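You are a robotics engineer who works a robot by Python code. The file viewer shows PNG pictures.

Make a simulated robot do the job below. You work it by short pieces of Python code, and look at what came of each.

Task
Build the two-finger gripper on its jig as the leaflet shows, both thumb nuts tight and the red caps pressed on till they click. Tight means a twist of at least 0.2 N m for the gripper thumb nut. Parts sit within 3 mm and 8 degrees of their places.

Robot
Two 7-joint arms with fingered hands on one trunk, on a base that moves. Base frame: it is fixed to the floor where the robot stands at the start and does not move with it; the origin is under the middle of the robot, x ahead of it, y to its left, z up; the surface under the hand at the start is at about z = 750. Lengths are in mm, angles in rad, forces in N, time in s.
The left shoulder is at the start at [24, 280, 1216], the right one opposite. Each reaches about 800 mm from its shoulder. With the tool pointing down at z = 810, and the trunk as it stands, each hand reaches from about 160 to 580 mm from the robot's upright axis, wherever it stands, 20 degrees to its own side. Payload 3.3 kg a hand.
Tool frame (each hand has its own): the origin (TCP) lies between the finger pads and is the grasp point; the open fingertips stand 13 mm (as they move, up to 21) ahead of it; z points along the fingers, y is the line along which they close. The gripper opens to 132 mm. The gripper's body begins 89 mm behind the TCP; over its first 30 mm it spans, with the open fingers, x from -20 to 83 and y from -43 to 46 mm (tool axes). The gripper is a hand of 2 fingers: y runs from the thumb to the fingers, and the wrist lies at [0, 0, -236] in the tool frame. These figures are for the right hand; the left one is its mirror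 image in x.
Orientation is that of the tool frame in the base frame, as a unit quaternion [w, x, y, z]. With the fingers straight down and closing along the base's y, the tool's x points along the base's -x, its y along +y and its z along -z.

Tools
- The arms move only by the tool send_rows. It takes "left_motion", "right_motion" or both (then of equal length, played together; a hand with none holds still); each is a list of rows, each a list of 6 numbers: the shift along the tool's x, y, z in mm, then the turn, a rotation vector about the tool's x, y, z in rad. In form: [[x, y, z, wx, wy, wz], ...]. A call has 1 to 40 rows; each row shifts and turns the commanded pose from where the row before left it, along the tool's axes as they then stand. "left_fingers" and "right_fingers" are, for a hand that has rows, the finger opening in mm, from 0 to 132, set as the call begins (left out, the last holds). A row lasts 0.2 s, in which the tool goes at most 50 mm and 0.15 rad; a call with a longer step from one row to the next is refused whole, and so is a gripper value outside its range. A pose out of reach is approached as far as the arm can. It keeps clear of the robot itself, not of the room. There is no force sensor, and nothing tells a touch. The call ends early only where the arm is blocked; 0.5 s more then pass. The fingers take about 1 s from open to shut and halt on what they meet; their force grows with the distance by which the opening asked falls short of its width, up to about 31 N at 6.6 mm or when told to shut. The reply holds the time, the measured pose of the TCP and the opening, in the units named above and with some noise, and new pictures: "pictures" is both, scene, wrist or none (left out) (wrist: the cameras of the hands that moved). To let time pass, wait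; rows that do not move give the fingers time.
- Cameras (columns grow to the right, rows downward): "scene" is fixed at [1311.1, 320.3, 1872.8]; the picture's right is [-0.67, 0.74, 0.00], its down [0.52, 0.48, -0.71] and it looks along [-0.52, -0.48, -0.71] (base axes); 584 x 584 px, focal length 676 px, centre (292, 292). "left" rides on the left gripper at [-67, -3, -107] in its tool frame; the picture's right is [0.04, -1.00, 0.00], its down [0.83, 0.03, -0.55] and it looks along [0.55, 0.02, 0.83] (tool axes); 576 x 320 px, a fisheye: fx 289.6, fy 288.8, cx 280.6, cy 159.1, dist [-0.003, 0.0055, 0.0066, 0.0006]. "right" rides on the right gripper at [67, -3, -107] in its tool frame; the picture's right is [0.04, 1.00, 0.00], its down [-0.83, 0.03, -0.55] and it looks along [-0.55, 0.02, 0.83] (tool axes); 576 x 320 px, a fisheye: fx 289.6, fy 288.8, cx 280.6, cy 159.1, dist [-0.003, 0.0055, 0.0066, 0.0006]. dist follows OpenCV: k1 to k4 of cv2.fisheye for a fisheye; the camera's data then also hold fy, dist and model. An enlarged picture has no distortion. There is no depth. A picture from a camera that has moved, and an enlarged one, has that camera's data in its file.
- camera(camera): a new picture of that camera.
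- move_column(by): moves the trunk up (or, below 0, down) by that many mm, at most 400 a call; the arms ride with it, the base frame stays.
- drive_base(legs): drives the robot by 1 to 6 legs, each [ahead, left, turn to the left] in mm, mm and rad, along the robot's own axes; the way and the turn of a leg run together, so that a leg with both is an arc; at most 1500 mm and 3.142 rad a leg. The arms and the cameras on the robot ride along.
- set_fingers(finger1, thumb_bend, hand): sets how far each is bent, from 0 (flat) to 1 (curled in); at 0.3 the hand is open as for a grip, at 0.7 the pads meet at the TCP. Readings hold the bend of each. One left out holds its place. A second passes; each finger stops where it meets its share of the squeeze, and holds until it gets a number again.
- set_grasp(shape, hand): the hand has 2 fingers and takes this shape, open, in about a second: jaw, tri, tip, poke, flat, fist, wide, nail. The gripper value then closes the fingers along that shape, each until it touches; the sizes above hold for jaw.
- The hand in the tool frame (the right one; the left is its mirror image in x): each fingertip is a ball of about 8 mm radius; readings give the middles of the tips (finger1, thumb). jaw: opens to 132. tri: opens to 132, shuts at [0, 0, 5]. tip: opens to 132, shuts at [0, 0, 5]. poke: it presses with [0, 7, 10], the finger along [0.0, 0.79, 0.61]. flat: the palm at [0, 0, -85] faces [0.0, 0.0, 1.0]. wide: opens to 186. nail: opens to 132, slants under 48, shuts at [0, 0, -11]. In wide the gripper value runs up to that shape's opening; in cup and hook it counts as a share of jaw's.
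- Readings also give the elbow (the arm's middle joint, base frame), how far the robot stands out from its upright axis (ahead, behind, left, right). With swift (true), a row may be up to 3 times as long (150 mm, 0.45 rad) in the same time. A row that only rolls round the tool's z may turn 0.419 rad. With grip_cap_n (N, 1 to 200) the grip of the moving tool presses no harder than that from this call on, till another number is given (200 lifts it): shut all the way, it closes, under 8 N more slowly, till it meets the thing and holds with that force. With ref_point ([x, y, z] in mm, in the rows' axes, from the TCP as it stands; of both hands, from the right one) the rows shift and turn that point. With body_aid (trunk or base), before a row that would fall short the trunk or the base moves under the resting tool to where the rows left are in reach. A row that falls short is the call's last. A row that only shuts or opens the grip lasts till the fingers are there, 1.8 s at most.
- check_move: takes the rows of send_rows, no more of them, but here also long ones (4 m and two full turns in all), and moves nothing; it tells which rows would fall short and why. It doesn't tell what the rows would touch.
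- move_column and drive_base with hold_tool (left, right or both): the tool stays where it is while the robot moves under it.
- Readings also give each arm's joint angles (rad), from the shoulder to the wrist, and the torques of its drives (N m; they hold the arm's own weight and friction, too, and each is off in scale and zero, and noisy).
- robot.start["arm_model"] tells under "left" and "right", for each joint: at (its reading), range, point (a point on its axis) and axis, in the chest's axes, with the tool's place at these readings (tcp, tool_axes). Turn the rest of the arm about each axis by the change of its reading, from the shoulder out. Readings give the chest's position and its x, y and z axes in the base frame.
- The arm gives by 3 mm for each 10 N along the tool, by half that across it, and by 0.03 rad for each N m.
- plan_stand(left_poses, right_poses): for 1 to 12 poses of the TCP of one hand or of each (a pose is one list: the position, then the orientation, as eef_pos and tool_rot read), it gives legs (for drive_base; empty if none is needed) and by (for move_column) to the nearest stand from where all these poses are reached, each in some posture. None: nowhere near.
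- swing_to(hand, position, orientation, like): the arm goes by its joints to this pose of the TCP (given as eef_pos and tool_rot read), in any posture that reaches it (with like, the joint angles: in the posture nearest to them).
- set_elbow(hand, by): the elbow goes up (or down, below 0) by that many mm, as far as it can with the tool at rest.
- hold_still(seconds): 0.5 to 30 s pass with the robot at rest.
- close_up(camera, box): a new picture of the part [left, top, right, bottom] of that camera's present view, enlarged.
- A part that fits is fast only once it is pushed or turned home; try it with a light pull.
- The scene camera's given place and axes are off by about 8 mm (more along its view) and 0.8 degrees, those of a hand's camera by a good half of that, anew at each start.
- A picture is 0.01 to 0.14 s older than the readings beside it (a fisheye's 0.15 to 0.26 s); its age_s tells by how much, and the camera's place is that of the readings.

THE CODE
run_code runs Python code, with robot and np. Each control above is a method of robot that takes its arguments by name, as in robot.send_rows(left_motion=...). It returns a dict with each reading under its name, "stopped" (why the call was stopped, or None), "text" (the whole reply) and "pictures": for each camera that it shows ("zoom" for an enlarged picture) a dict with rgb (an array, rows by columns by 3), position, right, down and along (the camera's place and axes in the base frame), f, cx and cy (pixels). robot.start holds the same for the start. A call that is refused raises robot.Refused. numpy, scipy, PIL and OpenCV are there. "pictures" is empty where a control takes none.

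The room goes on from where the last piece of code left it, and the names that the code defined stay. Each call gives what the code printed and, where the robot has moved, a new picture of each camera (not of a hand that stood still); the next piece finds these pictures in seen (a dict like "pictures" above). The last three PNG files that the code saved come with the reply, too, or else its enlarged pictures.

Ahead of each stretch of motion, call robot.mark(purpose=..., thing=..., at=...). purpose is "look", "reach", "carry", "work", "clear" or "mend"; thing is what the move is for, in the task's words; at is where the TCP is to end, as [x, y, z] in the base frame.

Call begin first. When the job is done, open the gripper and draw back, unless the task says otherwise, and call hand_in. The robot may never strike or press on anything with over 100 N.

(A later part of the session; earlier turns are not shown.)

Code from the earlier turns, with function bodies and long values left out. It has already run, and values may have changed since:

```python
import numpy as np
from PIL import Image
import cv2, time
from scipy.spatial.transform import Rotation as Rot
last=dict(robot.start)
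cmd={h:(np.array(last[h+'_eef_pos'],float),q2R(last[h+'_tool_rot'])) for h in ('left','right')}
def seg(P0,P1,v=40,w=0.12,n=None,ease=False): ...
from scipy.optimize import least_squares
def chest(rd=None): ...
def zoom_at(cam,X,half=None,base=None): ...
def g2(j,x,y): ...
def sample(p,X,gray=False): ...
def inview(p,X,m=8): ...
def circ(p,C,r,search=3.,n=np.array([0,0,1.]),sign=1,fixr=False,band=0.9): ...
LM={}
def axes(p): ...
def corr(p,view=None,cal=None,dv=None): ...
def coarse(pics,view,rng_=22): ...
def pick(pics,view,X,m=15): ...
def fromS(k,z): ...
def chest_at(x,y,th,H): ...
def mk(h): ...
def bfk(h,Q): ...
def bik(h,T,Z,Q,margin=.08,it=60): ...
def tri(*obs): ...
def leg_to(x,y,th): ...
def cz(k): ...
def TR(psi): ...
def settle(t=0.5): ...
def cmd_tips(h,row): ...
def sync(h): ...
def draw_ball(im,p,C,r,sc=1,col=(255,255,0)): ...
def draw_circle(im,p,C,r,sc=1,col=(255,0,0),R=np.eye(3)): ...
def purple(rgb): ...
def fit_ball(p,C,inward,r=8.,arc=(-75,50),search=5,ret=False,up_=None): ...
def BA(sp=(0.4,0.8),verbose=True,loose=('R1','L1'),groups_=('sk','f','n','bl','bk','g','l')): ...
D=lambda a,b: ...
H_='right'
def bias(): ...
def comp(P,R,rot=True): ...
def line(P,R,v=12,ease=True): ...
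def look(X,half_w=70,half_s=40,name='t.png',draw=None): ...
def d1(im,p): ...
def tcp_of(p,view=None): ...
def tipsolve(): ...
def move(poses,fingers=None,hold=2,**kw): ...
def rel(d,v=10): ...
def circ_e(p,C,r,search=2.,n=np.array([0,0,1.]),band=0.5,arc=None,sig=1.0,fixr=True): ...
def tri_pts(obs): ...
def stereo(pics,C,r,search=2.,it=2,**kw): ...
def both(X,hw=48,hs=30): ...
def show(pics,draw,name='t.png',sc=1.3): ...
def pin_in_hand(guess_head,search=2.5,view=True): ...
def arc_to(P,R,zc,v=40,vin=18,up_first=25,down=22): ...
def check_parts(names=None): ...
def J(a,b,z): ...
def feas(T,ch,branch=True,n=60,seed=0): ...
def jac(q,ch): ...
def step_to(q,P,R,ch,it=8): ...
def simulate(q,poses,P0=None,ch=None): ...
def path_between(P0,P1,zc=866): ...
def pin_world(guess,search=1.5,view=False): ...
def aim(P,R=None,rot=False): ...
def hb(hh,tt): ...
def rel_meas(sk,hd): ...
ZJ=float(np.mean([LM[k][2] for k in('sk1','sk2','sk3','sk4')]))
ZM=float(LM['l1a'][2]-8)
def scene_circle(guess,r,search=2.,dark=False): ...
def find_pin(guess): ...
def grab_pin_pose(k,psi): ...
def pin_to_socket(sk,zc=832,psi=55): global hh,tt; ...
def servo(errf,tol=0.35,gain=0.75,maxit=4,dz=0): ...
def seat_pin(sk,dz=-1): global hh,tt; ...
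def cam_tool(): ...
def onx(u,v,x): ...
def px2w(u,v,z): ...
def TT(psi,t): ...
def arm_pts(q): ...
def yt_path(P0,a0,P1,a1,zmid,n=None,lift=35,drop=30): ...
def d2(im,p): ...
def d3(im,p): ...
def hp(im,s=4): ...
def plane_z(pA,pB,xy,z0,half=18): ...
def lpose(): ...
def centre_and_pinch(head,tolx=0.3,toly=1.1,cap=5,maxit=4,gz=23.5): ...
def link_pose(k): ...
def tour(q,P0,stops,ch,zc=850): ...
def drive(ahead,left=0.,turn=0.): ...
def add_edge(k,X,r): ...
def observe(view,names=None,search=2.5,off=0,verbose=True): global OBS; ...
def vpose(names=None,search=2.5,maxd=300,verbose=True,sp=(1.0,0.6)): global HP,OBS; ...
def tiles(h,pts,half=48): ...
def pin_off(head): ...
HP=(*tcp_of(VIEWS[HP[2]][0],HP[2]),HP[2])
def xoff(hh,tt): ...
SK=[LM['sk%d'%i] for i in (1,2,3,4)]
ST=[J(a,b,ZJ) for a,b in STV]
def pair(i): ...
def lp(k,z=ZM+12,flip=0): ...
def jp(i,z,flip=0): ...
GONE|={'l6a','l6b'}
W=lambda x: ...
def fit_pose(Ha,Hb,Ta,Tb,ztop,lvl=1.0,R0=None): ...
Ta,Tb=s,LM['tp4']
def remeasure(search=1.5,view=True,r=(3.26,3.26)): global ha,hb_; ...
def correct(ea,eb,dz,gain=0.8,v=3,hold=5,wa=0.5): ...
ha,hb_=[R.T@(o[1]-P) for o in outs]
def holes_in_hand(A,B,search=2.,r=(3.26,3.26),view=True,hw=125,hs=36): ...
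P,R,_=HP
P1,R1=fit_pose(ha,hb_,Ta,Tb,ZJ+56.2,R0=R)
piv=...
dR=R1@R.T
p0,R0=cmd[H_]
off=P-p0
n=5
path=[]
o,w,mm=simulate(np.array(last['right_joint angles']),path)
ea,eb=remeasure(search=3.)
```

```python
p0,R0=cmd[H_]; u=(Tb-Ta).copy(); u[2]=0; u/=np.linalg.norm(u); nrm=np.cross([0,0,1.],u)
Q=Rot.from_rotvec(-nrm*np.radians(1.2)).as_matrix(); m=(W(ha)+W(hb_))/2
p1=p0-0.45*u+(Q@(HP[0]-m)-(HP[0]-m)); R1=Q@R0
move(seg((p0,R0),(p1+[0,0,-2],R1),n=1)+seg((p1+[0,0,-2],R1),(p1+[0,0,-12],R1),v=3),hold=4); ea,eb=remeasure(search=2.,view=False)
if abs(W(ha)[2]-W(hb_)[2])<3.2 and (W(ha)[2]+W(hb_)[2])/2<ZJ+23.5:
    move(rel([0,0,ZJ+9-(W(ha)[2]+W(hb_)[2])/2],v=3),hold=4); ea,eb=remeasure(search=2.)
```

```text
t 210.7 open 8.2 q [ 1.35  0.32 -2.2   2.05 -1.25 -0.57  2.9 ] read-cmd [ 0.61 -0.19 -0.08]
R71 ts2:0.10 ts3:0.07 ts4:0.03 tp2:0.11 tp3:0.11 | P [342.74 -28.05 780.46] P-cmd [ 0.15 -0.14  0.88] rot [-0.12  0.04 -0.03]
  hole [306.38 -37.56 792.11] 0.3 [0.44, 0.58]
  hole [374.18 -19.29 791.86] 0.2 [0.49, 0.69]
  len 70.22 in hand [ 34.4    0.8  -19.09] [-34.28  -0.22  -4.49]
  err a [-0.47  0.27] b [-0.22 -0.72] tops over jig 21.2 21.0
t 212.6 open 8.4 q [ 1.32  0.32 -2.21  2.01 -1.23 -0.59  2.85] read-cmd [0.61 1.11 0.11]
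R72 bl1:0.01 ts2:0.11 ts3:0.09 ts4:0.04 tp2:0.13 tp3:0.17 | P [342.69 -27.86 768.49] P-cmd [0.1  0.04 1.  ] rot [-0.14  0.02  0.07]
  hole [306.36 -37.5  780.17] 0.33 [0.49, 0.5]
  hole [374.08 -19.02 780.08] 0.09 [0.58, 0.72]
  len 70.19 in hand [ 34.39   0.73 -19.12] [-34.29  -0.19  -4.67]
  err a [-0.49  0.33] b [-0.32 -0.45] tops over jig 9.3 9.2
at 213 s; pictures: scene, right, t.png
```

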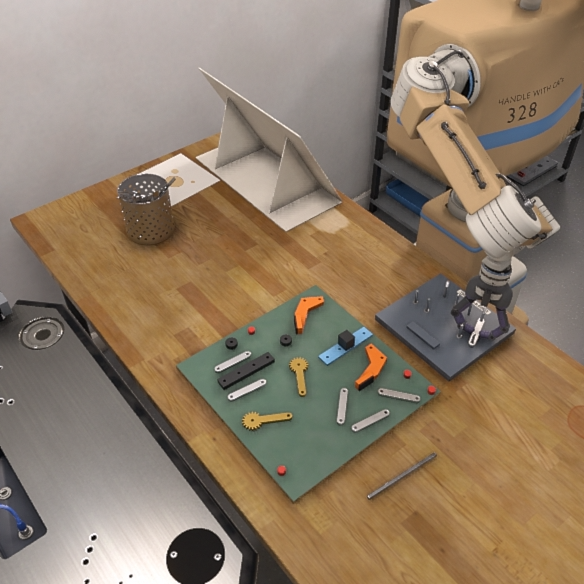

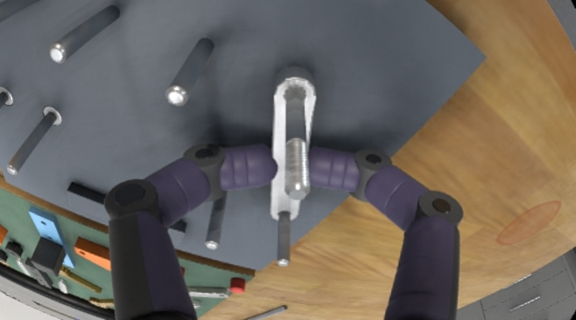

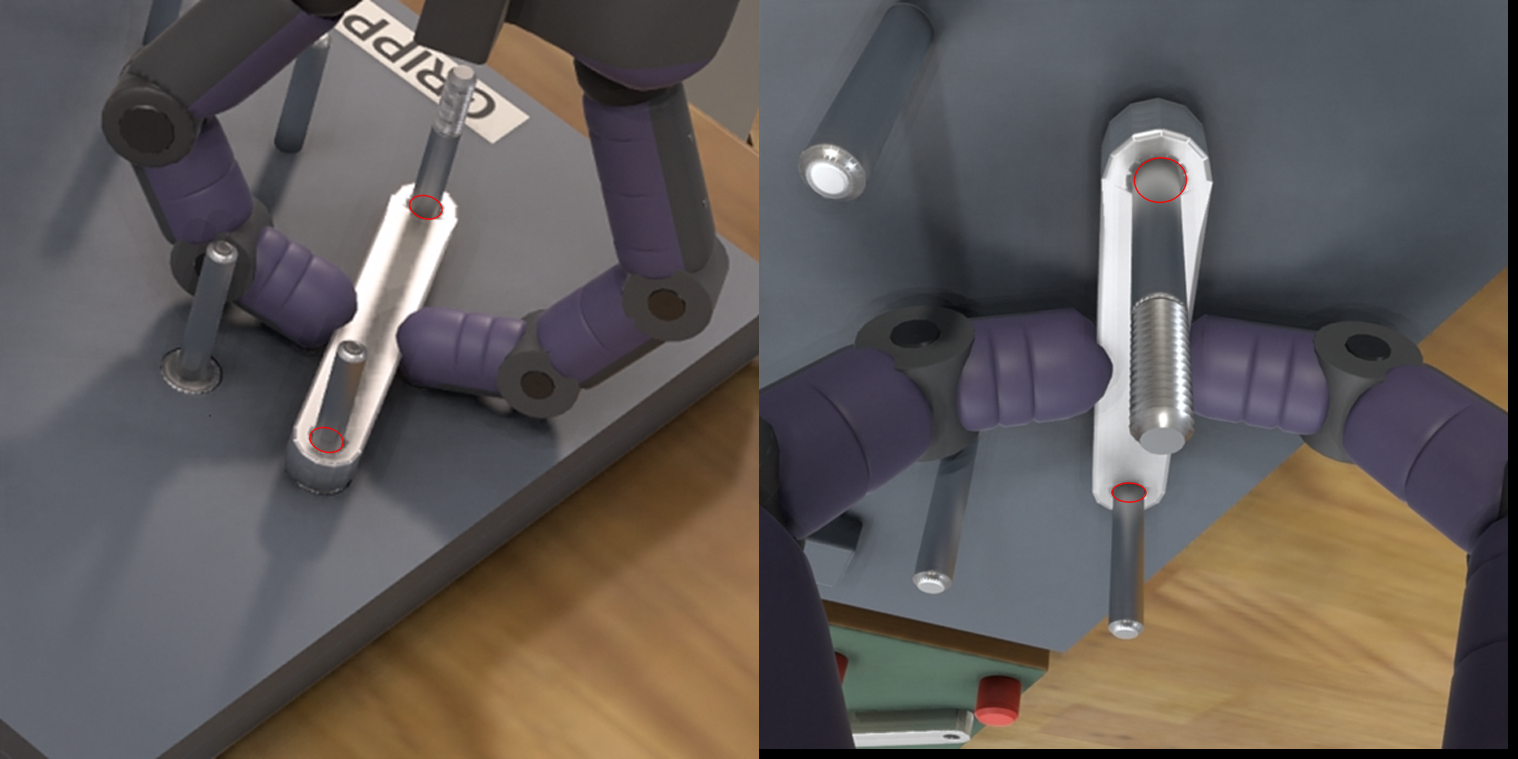

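```python
ZN=ZM-3.9   # TCP height with the nails standing on the mat
def release_up(opening,ztop,pre=1.0,thing='silver link',wait=3):
    p0,R0=cmd[H_]; robot.mark(purpose='clear',thing=thing,at=[float(p0[0]),float(p0[1]),float(ztop)])
    path=[(p0+[0,0,pre*(i+1)/wait],R0) for i in range(wait)]
    path+=[(p0+[0,0,pre+5],R0)]+seg((p0+[0,0,pre+5],R0),(np.r_[p0[:2],ztop],R0),v=16)
    move(path,fingers=opening,hold=0)
release_up(24,822,pre=1.5)
G=lp('l4',ZN)
robot.mark(purpose='reach',thing='silver link',at=[float(x) for x in G[0]])
move(arc_to(G[0]+[-0.5,-0.3,7],G[1],838,v=45,vin=14,up_first=8),hold=6); vpose(); print(last['right_fingertips'],last['right_opening'],'err',G[1].T@(HP[0]-G[0]))
pj=corr(zoom_at('scene',J(-30,40,ZJ+15),36))
show([pj,both(np.r_[G[0][:2],ZM+8],hw=130)[1]],lambda im,p:[draw_circle(im,p,LM[k],3.26,1.3) for k in('l4a','l4b')])
```

```text
t 215.5 open 25.0 q [ 1.43  0.35 -2.11  2.21 -1.39 -0.49  3.03] read-cmd [ 1.71 -0.69  0.6 ]
t 219.1 open 25.0 q [ 1.27  1.27 -2.06  1.37 -0.78  0.05  1.85] read-cmd [ 1.63 -0.18 -0.92]
R73 l5a:0.05 bk1:0.03 gA1:0.03 l3a:0.05 l3b:0.07 l4a:0.02 l4b:0.07 l2a:0.02 | P [665.39 -61.33 765.63] P-cmd [ 1.22  0.29 -0.29] rot [-0.02  0.14  0.23]
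[[0.1, 20.5, -9.9], [0.2, -20.8, -10.7]] 25.0 err [-0.69  0.21 -6.71]
at 219 s; pictures: scene, right, t.png
```

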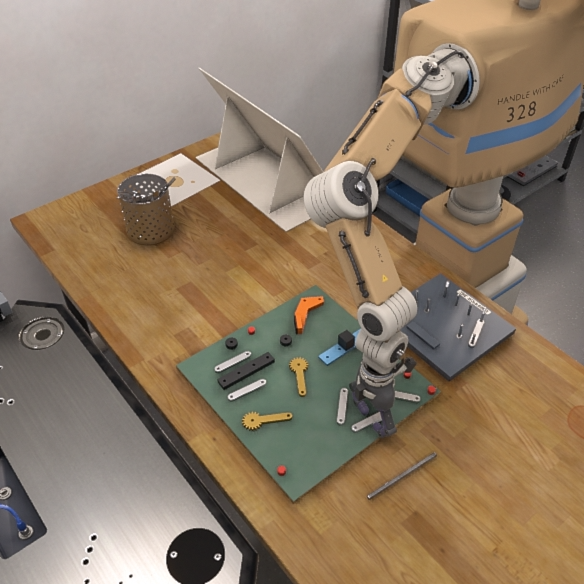

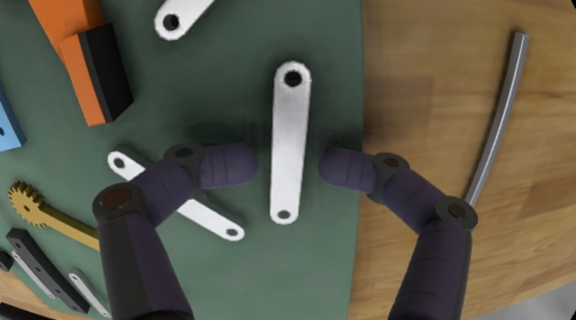

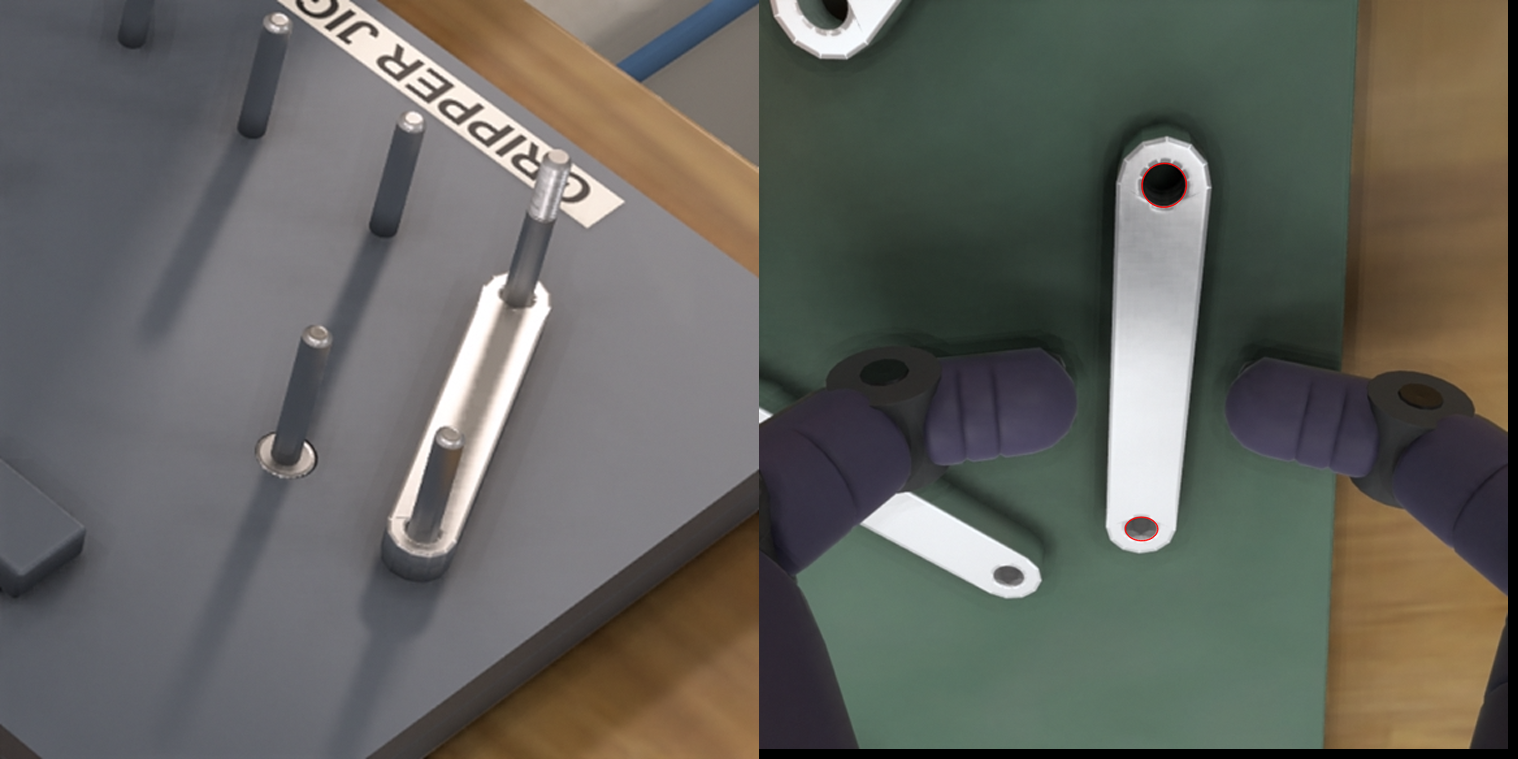

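```python
def pins_check():
    for i in range(4):
        k='tp%d'%(i+1); C,fr=scene_circle(SK[i]+[0,0,35.85],2.95,2.5); print('  pin',i+1,(C-SK[i])[:2],round(fr,2))
        if fr>0.6: add_edge(k,C,2.95)
pins_check()
def nail_pick(G,names,cap=22,r=(3.26,3.26)):
    global ha,hb_
    e=HP[0]-G[0]; e[:2]*=0.6 if np.linalg.norm(e[:2])>0.5 else 0
    move(rel(-e,v=3),hold=1)
    move([cmd[H_]],fingers=0,hold=6,grip_cap_n=5); GONE.update(names)
    move([cmd[H_]],fingers=0,hold=3,grip_cap_n=cap)
    vpose(); print(last['right_fingertips'],last['right_opening'])
    ha,hb_=holes_in_hand(LM[names[0]],LM[names[1]],search=2.5,r=r)
    if ha[0]<hb_[0]: ha,hb_=hb_,ha
nail_pick(G,['l4a','l4b'])
```

```text
pin 1 [-0.31  0.04] 0.71
  pin 2 [0.  0.1] 0.82
  pin 3 [-0.01 -0.06] 0.76
  pin 4 [-0.06  0.14] 0.79
t 220.0 open 25.0 q [ 1.25  1.26 -2.06  1.36 -0.76  0.05  1.86] read-cmd [ 1.26 -0.49 -0.41]
t 222.0 open 11.1 q [ 1.24  1.26 -2.06  1.35 -0.76  0.05  1.86] read-cmd [ 2.06 -0.39 -1.11]
t 222.9 open 8.7 q [ 1.24  1.26 -2.06  1.35 -0.76  0.05  1.86] read-cmd [ 2.06 -0.19 -1.01]
R74 l5a:0.05 bk1:0.02 gA1:0.05 gA2:0.04 l3a:0.02 l3b:0.07 l2a:0.04 | P [664.46 -60.88 759.2 ] P-cmd [ 0.72  0.73 -0.02] rot [-0.01  0.16  0.23]
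[[0.5, 10.6, -10.9], [0.5, -14.0, -11.9]] 8.7
  hole [630.42 -51.22 773.73] 0.41 [0.5, 0.96]
  hole [697.73 -72.51 771.01] 0.02 [0.54, 0.96]
  len 70.64 in hand [ 35.4   -1.29 -14.44] [-35.2   -0.86 -11.9 ]
at 223 s; pictures: scene, right, t.png
```

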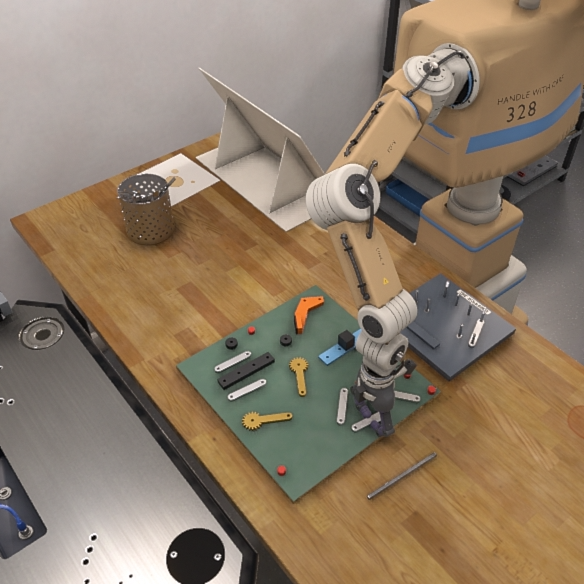

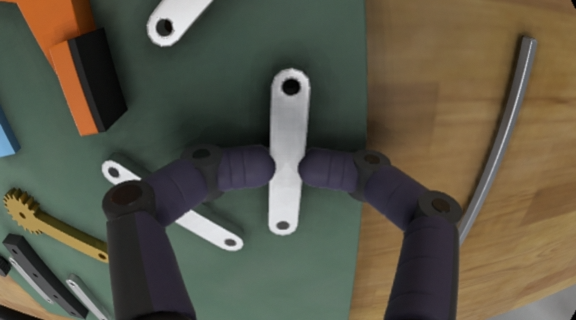

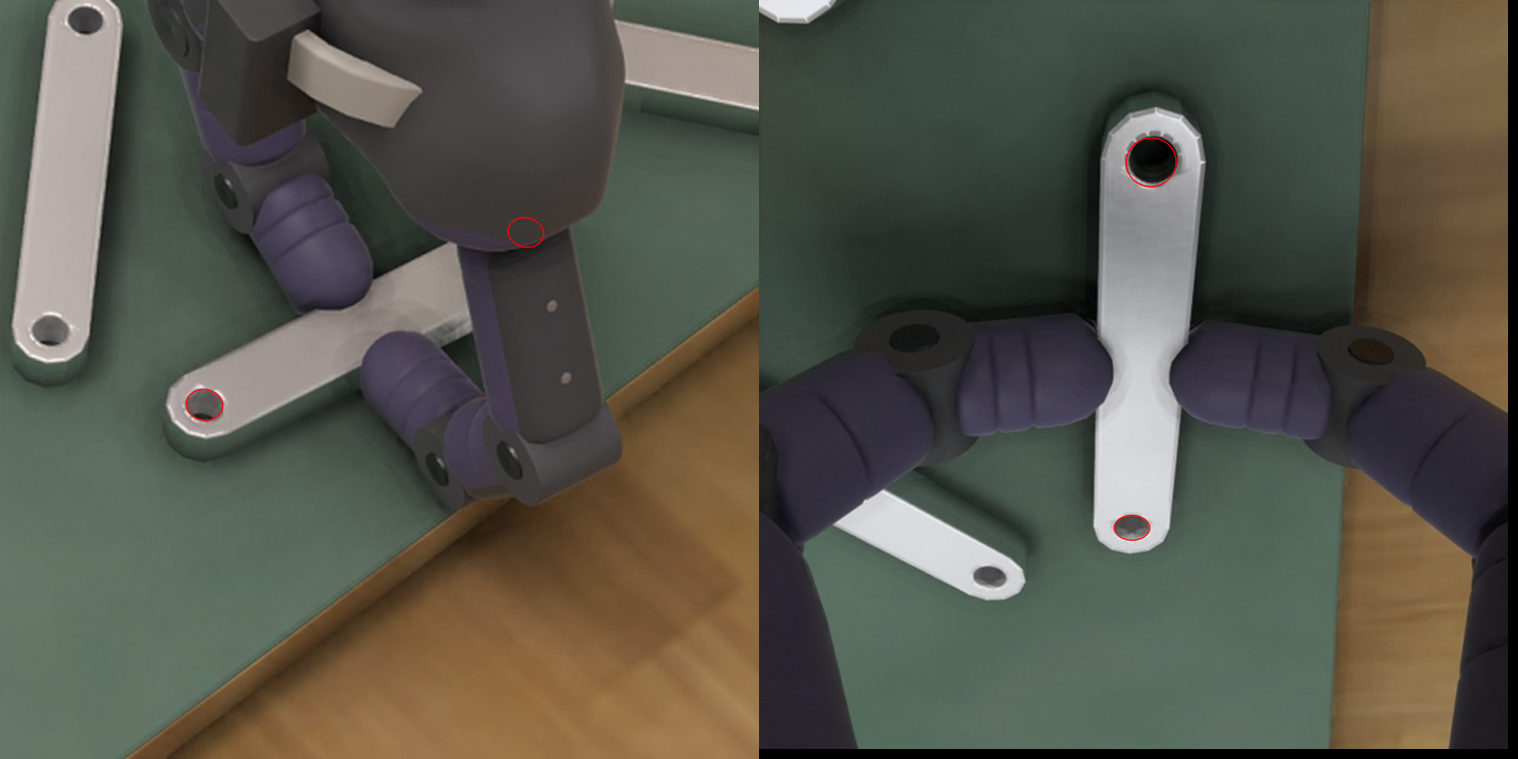

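```python
LEN=[70.0]
def holes_in_hand(A,B,search=2.,r=(3.26,3.26),view=True,hw=125,hs=36,L=None,quiet=False):
    L=L or LEN[0]; X=[np.array(A,float),np.array(B,float)]; pics=[both(x) for x in X]
    for it in range(2):
        n_=np.cross(X[1]-X[0],np.cross([0,0,1.],X[1]-X[0])); n_/=np.linalg.norm(n_); obs=[]
        for i in range(2):
            for c,p in enumerate(pics[i]):
                f=circ_e(p,X[i],r[i],search if it==0 else max(.7,search/2),n=n_); d=f[0]-p['position']; obs.append((i,c,p['position'],d/np.linalg.norm(d),f[3]))
        X0=np.r_[X[0],X[1]]
        def solve(use):
            def f(x):
                Y=x.reshape(2,3); o=[np.cross(Y[i]-q,d)/(0.12 if c==0 else 0.07) for (i,c,q,d,w) in use]
                return np.r_[np.concatenate(o),(np.linalg.norm(Y[0]-Y[1])-L)/0.05,(x-X0)/6.]
            o=least_squares(f,X0); return o.x.reshape(2,3),2*o.cost
        best=(*solve(obs),'all')
        if best[1]>9:
            c_=[(*solve([o for o in obs if o is not ob]),'-%d%s'%(ob[0],'sw'[ob[1]]),ob[4]) for ob in obs]
            best=min(c_,key=lambda t:t[1]+12*t[3])
        X=list(best[0])
    P,R,_=HP; a,b=[R.T@(C-P) for C in X]
    if not quiet: print('  fit',best[2],'cost %.1f'%best[1],[round(float(o[4]),2) for o in obs],'in hand',a,b)
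    if view: show(both((X[0]+X[1])/2,hw=hw,hs=hs),lambda im,p:[draw_circle(im,p,C,rr,1.3) for C,rr in zip(X,r)])
    return a,b
ha,hb_=holes_in_hand(LM['l4a'],LM['l4b'],search=2.,view=False)
if ha[0]<hb_[0]: ha,hb_=hb_,ha
assert abs(ha[2]-hb_[2])<1.
Ta,Tb=ST[2],LM['tp3']
P_,R_=fit_pose(ha,hb_,Ta,Tb,ZJ+37.2+5+8); print(P_)
robot.mark(purpose='carry',thing='silver link',at=[float(x) for x in np.r_[P_[:2],ZJ+5]])
p0,R0=cmd[H_]
lift=seg((p0,R0),(p0+[0,0,24],R0),v=8); sv=cmd[H_]; cmd[H_]=lift[-1]
path=lift+arc_to(P_+[-0.5,0,0.3],R_,836,v=36,vin=14,up_first=10,down=14); cmd[H_]=sv
o,w,mm=simulate(np.array(last['right_joint angles']),path); print(len(path),o[-1],w,mm)
move(path,hold=7); ea,eb=remeasure(search=2.5)
```

```text
fit -0s cost 0.0 [0.46, 1.0, 0.53, 0.96] in hand [ 34.79  -0.86 -11.86] [-35.21  -0.87 -11.89]
[334.74 -61.01 809.23]
16 [ 1.3   0.63 -2.01  2.24 -1.22 -0.55  2.68] 1.3126499653705925e-10 0.19299865650764092
t 227.6 open 8.3 q [ 1.35  0.62 -2.07  2.27 -1.18 -0.54  2.71] read-cmd [ 2.06  1.21 -1.03]
R75 bl1:0.01 ts1:0.02 ts2:0.06 ts4:0.04 tp1:0.04 tp2:0.06 tp4:0.06 | P [335.37 -60.94 808.66] P-cmd [ 1.13  0.06 -0.87] rot [-0.21  0.18 -0.12]
  fit all cost 0.5 [0.74, 0.92, 0.74, 1.0] in hand [ 34.82  -0.95 -11.26] [-35.17  -0.94 -11.39]
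  err a [0.62 0.07] b [ 0.68 -0.04] tops over jig 49.2 49.0
at 228 s; pictures: scene, right, t.png
```

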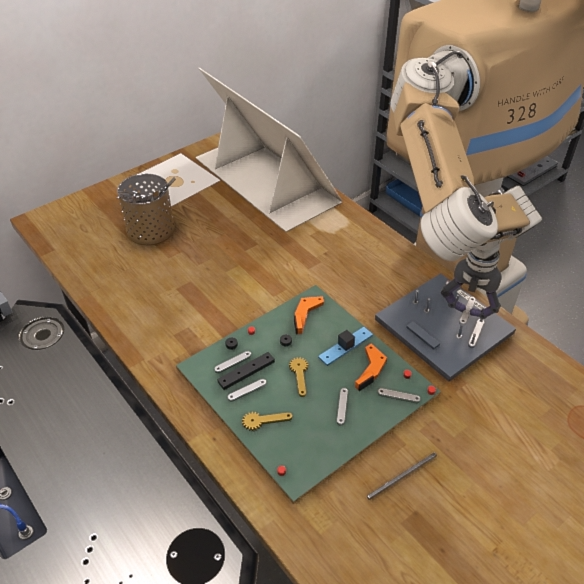

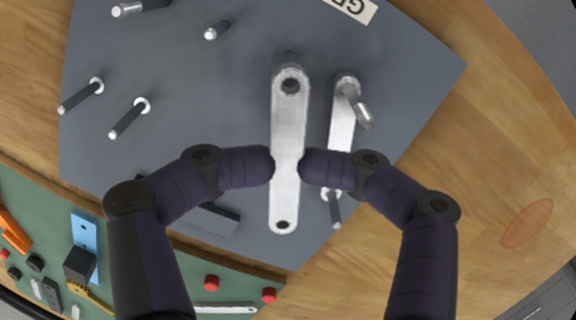

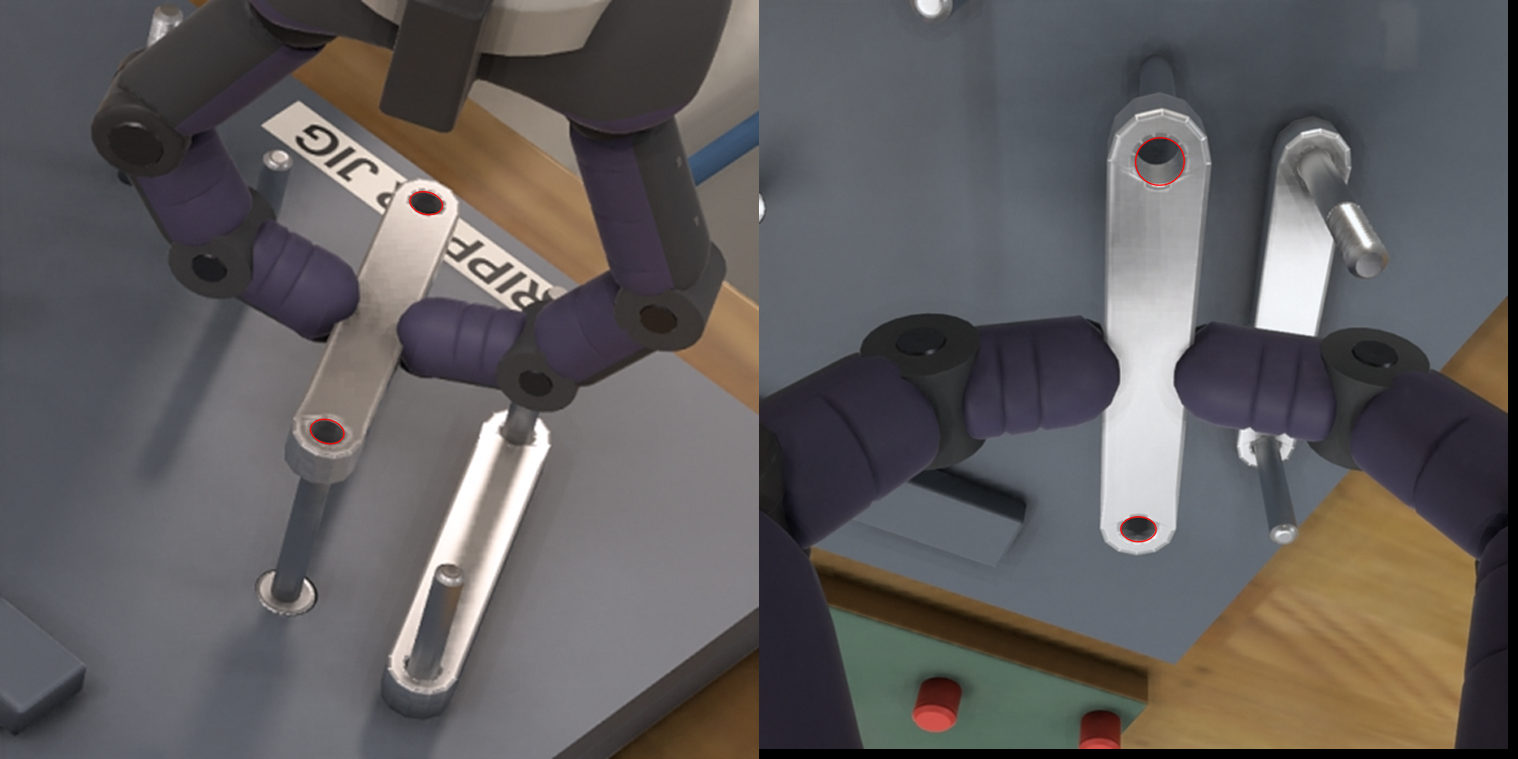

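```python
GONE.add('tp3')
def tops(): return W(ha)[2]-ZJ,W(hb_)[2]-ZJ
correct(ea,eb,-6.2,gain=0.7,v=2.2); ea,eb=remeasure(search=2.,view=False)
if np.linalg.norm(ea[:2])<0.65 and abs(tops()[0]-tops()[1])<1.5:
    correct(ea,eb,-9,gain=0.5,v=2.,wa=1.); ea,eb=remeasure(search=3.)
else: ea,eb=remeasure(search=3.)
```

```text
t 229.5 open 8.3 q [ 1.33  0.61 -2.07  2.25 -1.17 -0.55  2.69] read-cmd [ 1.22 -0.98 -0.23]
R76 bl1:0.04 ts1:0.02 ts2:0.08 ts4:0.03 tp1:0.05 tp2:0.05 tp4:0.07 | P [334.37 -60.83 803.61] P-cmd [0.59 0.19 0.28] rot [-0.24  0.21 -0.19]
  fit all cost 0.1 [0.72, 0.64, 0.78, 1.0] in hand [ 34.8   -0.92 -11.16] [-35.2   -0.91 -11.41]
  err a [-0.36  0.22] b [-0.3   0.11] tops over jig 44.0 43.9
t 231.6 open 7.9 q [ 1.31  0.61 -2.07  2.22 -1.15 -0.57  2.66] read-cmd [-0.45 -0.7  -0.63]
R77 bl1:0.04 ts1:0.04 ts2:0.09 ts4:0.01 tp1:0.05 tp2:0.05 tp4:0.07 | P [334.38 -61.03 794.44] P-cmd [0.43 0.07 0.12] rot [-0.07  0.1  -0.01]
  fit -1s cost 0.1 [0.75, 0.67, 0.54, 0.72] in hand [ 34.76  -0.85 -11.05] [-35.24  -0.99 -11.1 ]
  err a [-0.3  -0.06] b [-0.28 -0.05] tops over jig 34.7 34.6
at 232 s; pictures: scene, right, t.png
```

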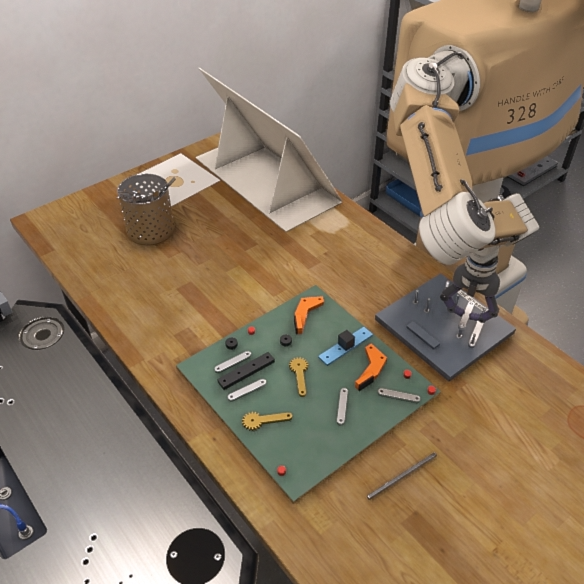

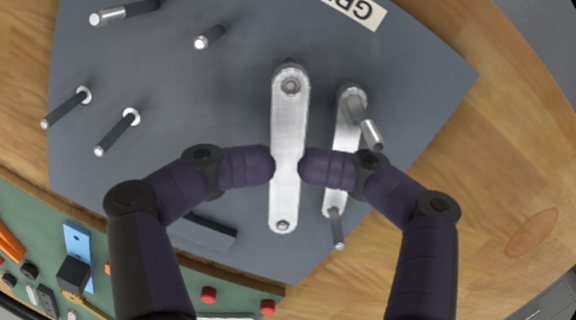

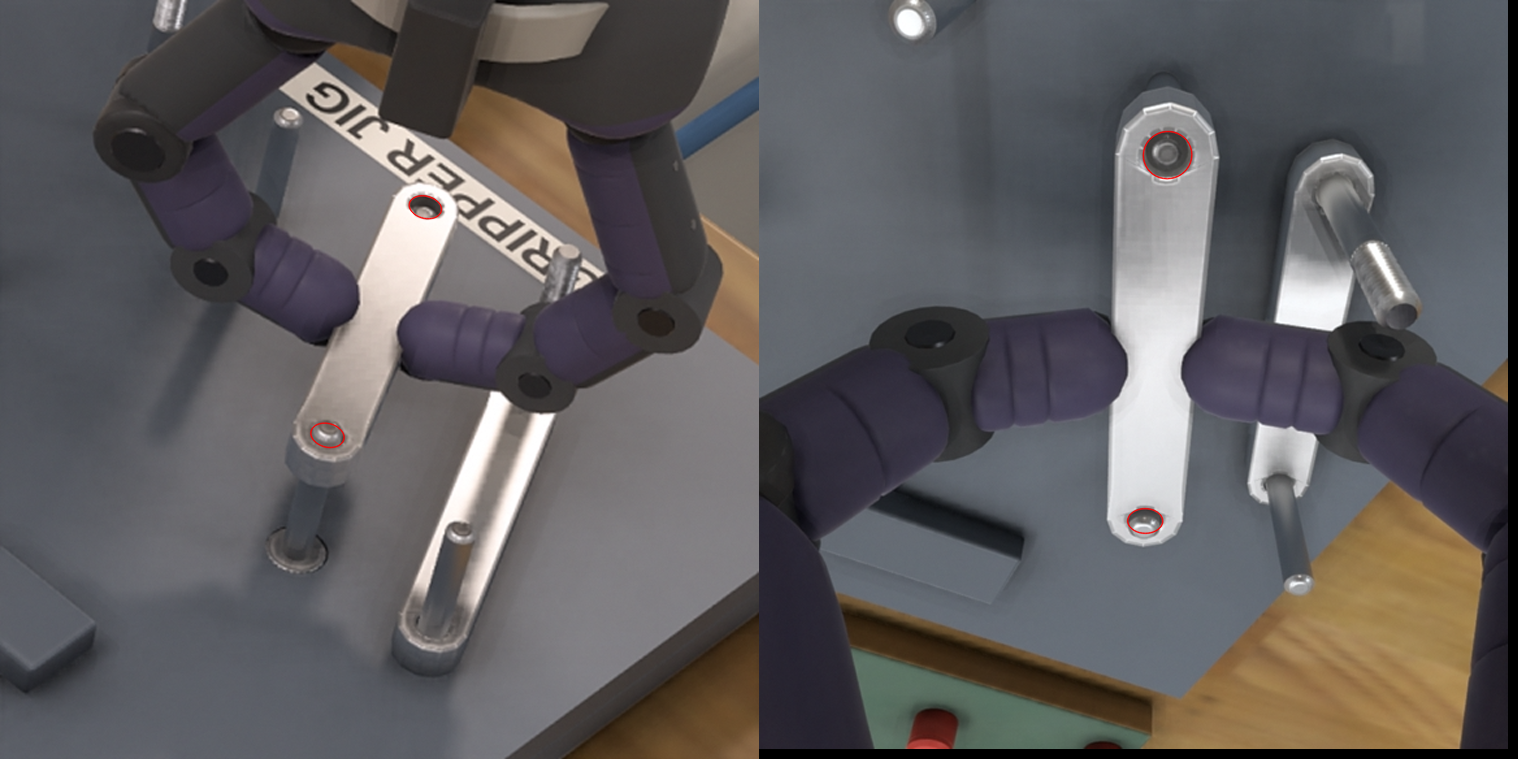

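```python
correct(ea,eb,15.3-np.mean(tops()),gain=0.5,v=3.,hold=4,wa=1.); ea,eb=remeasure(search=2.,view=False)
assert abs(tops()[0]-tops()[1])<3.5
release_up(22,824,pre=1.5)
pj=corr(zoom_at('scene',J(-30,40,ZJ+15),36))
def ring(im,p,z,idx,r=6.5):
    for i in idx:
        for X in (ST[i],SK[i]): draw_circle(im,p,np.r_[X[:2],ZJ+z],r,1.3)
vpose()
show([pj,both(J(-30,30,ZJ+8),hw=130)[1]],lambda im,p:ring(im,p,8,[2,3]))
```

```text
t 234.1 open 7.8 q [ 1.25  0.61 -2.08  2.15 -1.1  -0.6   2.57] read-cmd [ 1.6  -0.23 -0.71]
R78 bl1:0.04 fB2:0.02 ts1:0.04 ts2:0.09 ts3:0.02 ts4:0.01 tp1:0.04 tp2:0.05 tp4:0.10 | P [334.85 -61.07 775.23] P-cmd [ 0.74 -0.    0.23] rot [-0.07  0.07  0.01]
  fit -0s cost 2.2 [0.46, 0.65, 0.54, 0.67] in hand [ 34.68  -0.8  -12.07] [-35.31  -1.05 -10.79]
  err a [ 0.22 -0.04] b [ 0.25 -0.12] tops over jig 16.5 15.1
t 236.5 open 22.7 q [ 1.38  0.62 -2.04  2.32 -1.24 -0.52  2.77] read-cmd [ 2.6  -0.53 -1.1 ]
R79 ts3:0.01 | P [337.11 -59.24 824.82] P-cmd [3.01 1.83 0.82] rot [ 0.03  0.22 -0.07]
at 237 s; pictures: scene, right, t.png
```

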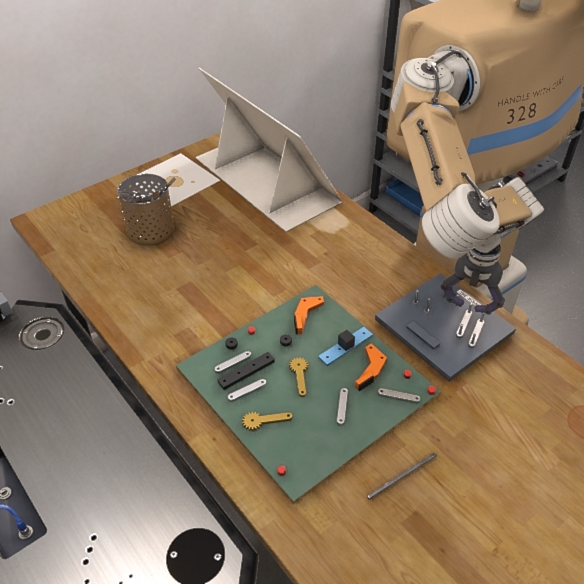

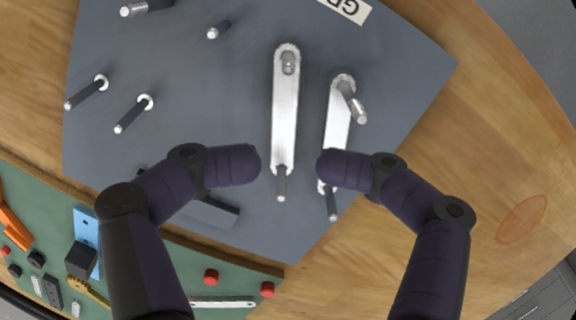

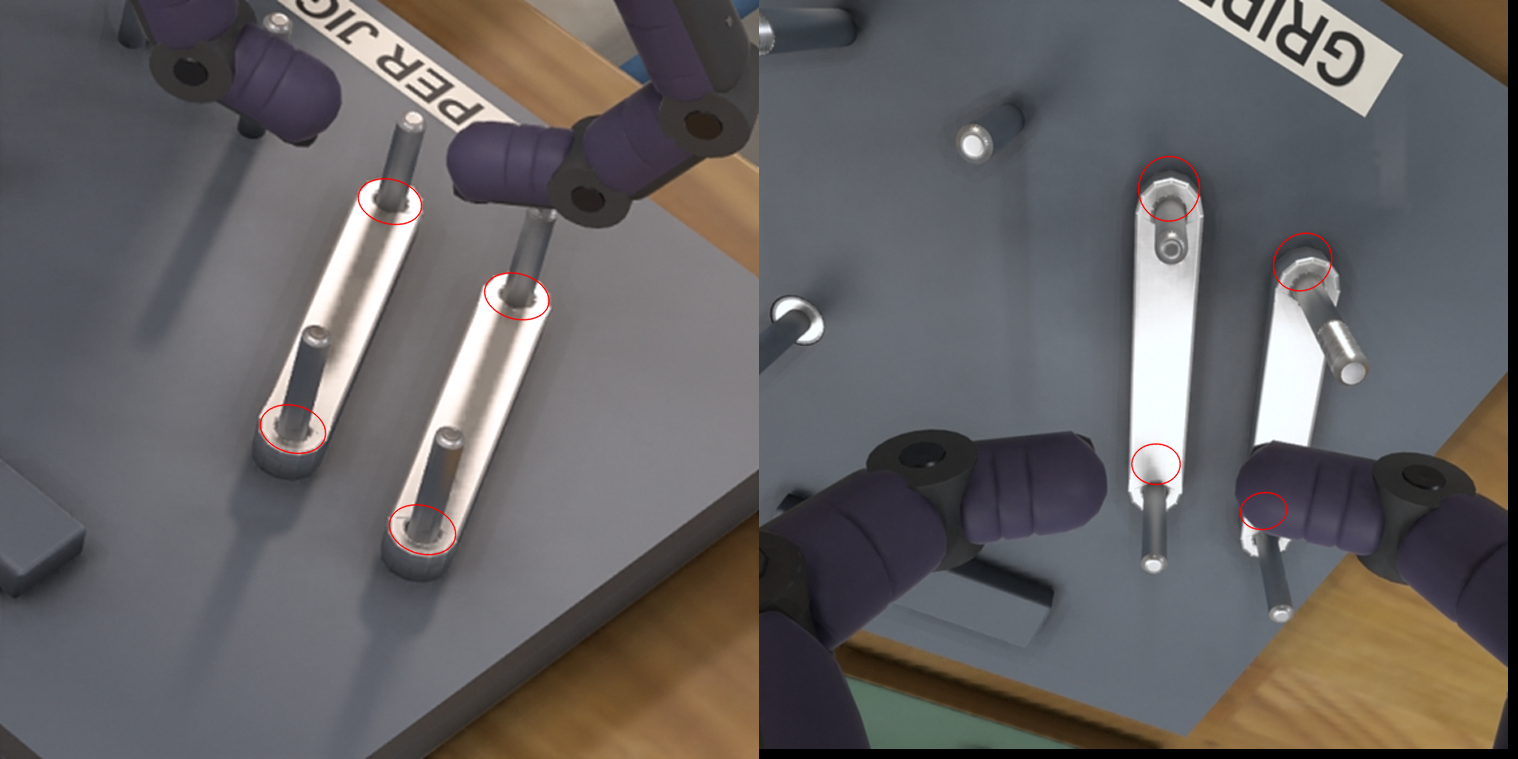

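```python
def topview(C,half,z,s=3.,hs=40):
    """mosaic of scene zooms on the plane z; up = +x, left = +y"""
    hx,hy=(half,half) if np.isscalar(half) else half
    a,b=np.meshgrid(np.arange(-hx,hx,1/s),np.arange(-hy,hy,1/s))
    X=np.stack([C[0]-b,C[1]-a,np.full_like(a,z)],-1); out=np.zeros(a.shape+(3,)); wt=np.zeros(a.shape)
    for da in np.arange(-hx+45,hx+44,90):
        for db in np.arange(-hy+45,hy+44,90):
            p=corr(zoom_at('scene',np.array([C[0]-db,C[1]-da,z]),hs)); m=(np.abs(a-da)<=45.5)&(np.abs(b-db)<=45.5)
            if m.any(): out[m]=sample(p,X[m])
    px=lambda Y:(int(round((C[1]-Y[1]+hx)*s*16)),int(round((C[0]-Y[0]+hy)*s*16)))
    return out.clip(0,255).astype(np.uint8).copy(),px
def rect(im,px,c,psi,x0,x1,y0,y1,col=(255,0,0)):
    u=np.array([np.cos(np.radians(psi)),np.sin(np.radians(psi))]); v=np.array([-u[1],u[0]])
    cv2.polylines(im,[np.array([px(np.asarray(c)[:2]+u*a+v*b) for a,b in((x0,y0),(x1,y0),(x1,y1),(x0,y1))],np.int32)],True,col,1,cv2.LINE_AA,4)
im,px=topview((670,-215),(225,225),ZM+9,s=3.2)
for k in('l1','l2','l3','l5'):
    c,a=link_pose(k); rect(im,px,c,a,-10,10,12,52); rect(im,px,c,a,-10,10,-52,-12)
Image.fromarray(im).save('t.png')
```

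```text
at 237 s; pictures: t.png
```

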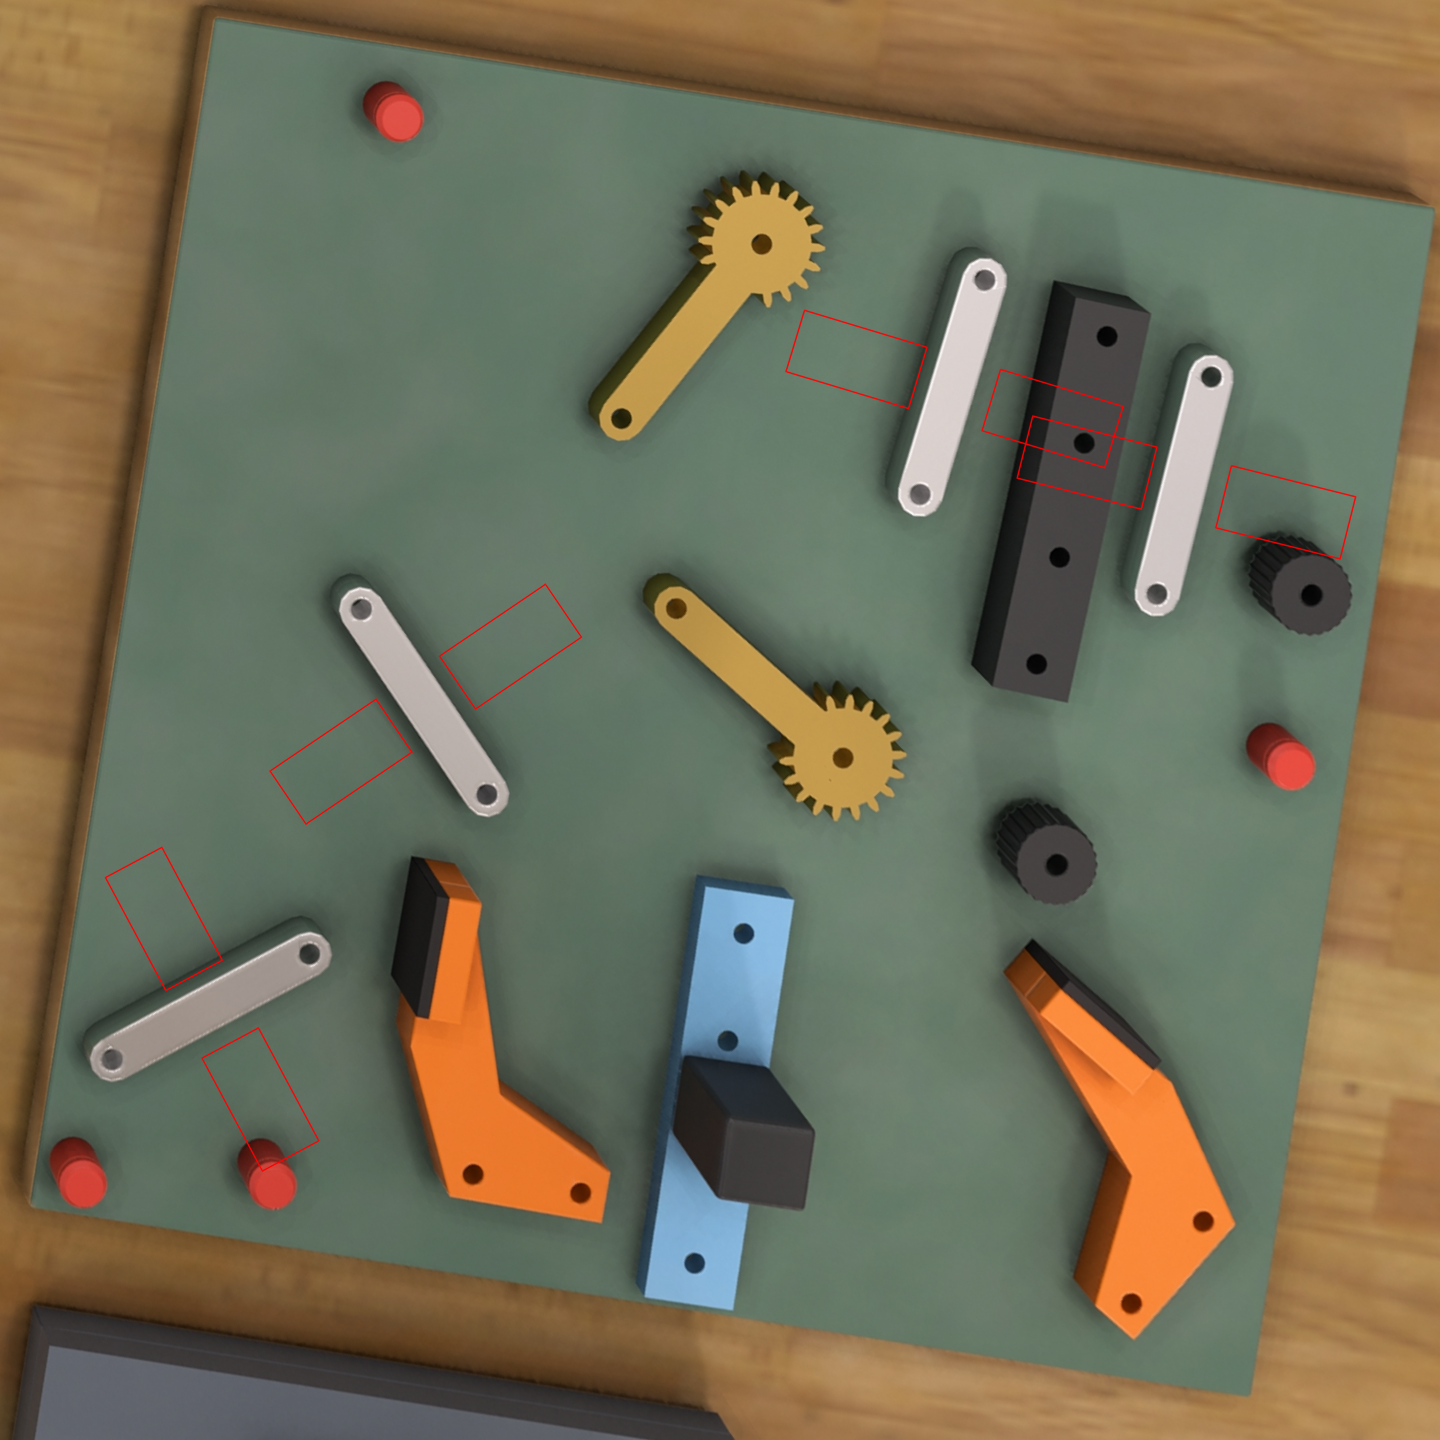

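```python
ch=chest(); print(ch, last['robot x, y, heading'])
hd=last['robot x, y, heading'][2]; fw=np.array([np.cos(hd),np.sin(hd),0]); lf=np.array([-fw[1],fw[0],0])
q0=np.array(last['right_joint angles'])
def pose(xy,z,psi,t=0): return (np.r_[np.asarray(xy)[:2],z],TT(psi,t))
barc=(LM['bk1']+LM['bk4'])/2
for back in (0,90,170):
    d=-back*fw; c2=(ch[0]+d,ch[1]); P0=(cmd[H_][0]+d+[0,0,30],cmd[H_][1]); print('back',back)
    o,_,_=simulate(q0,[(cmd[H_][0]+[0,0,30],cmd[H_][1])]); 
    tour(o[-1],P0,[('l3',lp('l3',ZN)),('RI',jp(1,ZJ-3,180)),('l5',lp('l5',ZN)),('RO',jp(0,ZJ+4,180)),('bar',pose(barc,ZM+14,77.8)),('barJ',pose(J(-63.44,0,0),ZJ+22,171))],c2,zc=850)
```

```text
(array([  60.1, -222.2, 1257.4]), array([[ 0.17, -0.98,  0.  ],
       [ 0.98,  0.17,  0.02],
       [-0.02,  0.  ,  1.  ]])) [55.9, -224.6, 1.397]
back 0
     l3 [ 1.3   1.4  -2.21  1.45 -0.65  0.05  0.9 ] 0.0 0.12
     RI [ 1.39  0.34 -2.57  2.28 -0.73 -0.77  0.53] 8.4 0.0
     l5 [ 1.57  1.12 -2.56  1.69 -0.58 -0.1  -0.15] 3.7 0.0
     RO [ 1.31  0.3  -2.56  2.36 -0.84 -0.9   0.69] 20.9 0.0
     bar [-0.31  1.67 -1.29  1.32  0.05  0.34  0.08] 33.3 0.0
     barJ [-1.15  2.57  0.37  2.49 -0.49 -0.4  -0.17] 103.1 0.0
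back 90
     l3 [ 1.27  1.12 -2.11  1.1  -0.76  0.21  0.91] 0.0 0.13
     RI [ 1.3   0.59 -2.14  2.03 -1.   -0.51  0.21] 0.0 0.24
     l5 [ 1.36  0.95 -2.15  1.29 -0.8   0.07 -0.26] 0.0 0.26
     RO [ 1.28  0.6  -2.16  2.16 -1.04 -0.61  0.32] 0.0 0.14
     bar [ 1.52  1.58 -2.56  1.21 -0.54  0.31 -0.15] 0.0 0.0
     barJ [ 1.38  0.48 -2.07  1.98 -1.09 -0.39 -0.14] 0.0 0.12
back 170
     l3 [ 1.19  0.72 -2.25  0.43 -0.76  0.63  0.9 ] 0.0 0.14
     RI [ 1.42  0.5  -2.19  1.75 -0.9  -0.26  0.06] 0.0 0.38
     l5 [ 1.33  0.61 -2.28  0.73 -0.77  0.43 -0.29] 0.0 0.28
     RO [ 1.41  0.54 -2.19  1.91 -0.93 -0.36  0.14] 0.0 0.29
     bar [ 1.36  1.35 -2.42  1.03 -0.56  0.42 -0.02] 0.0 0.15
     barJ [ 1.5   0.38 -2.18  1.67 -0.94 -0.13 -0.32] 0.0 0.14
at 237 s; pictures: none, as the robot has not moved
```

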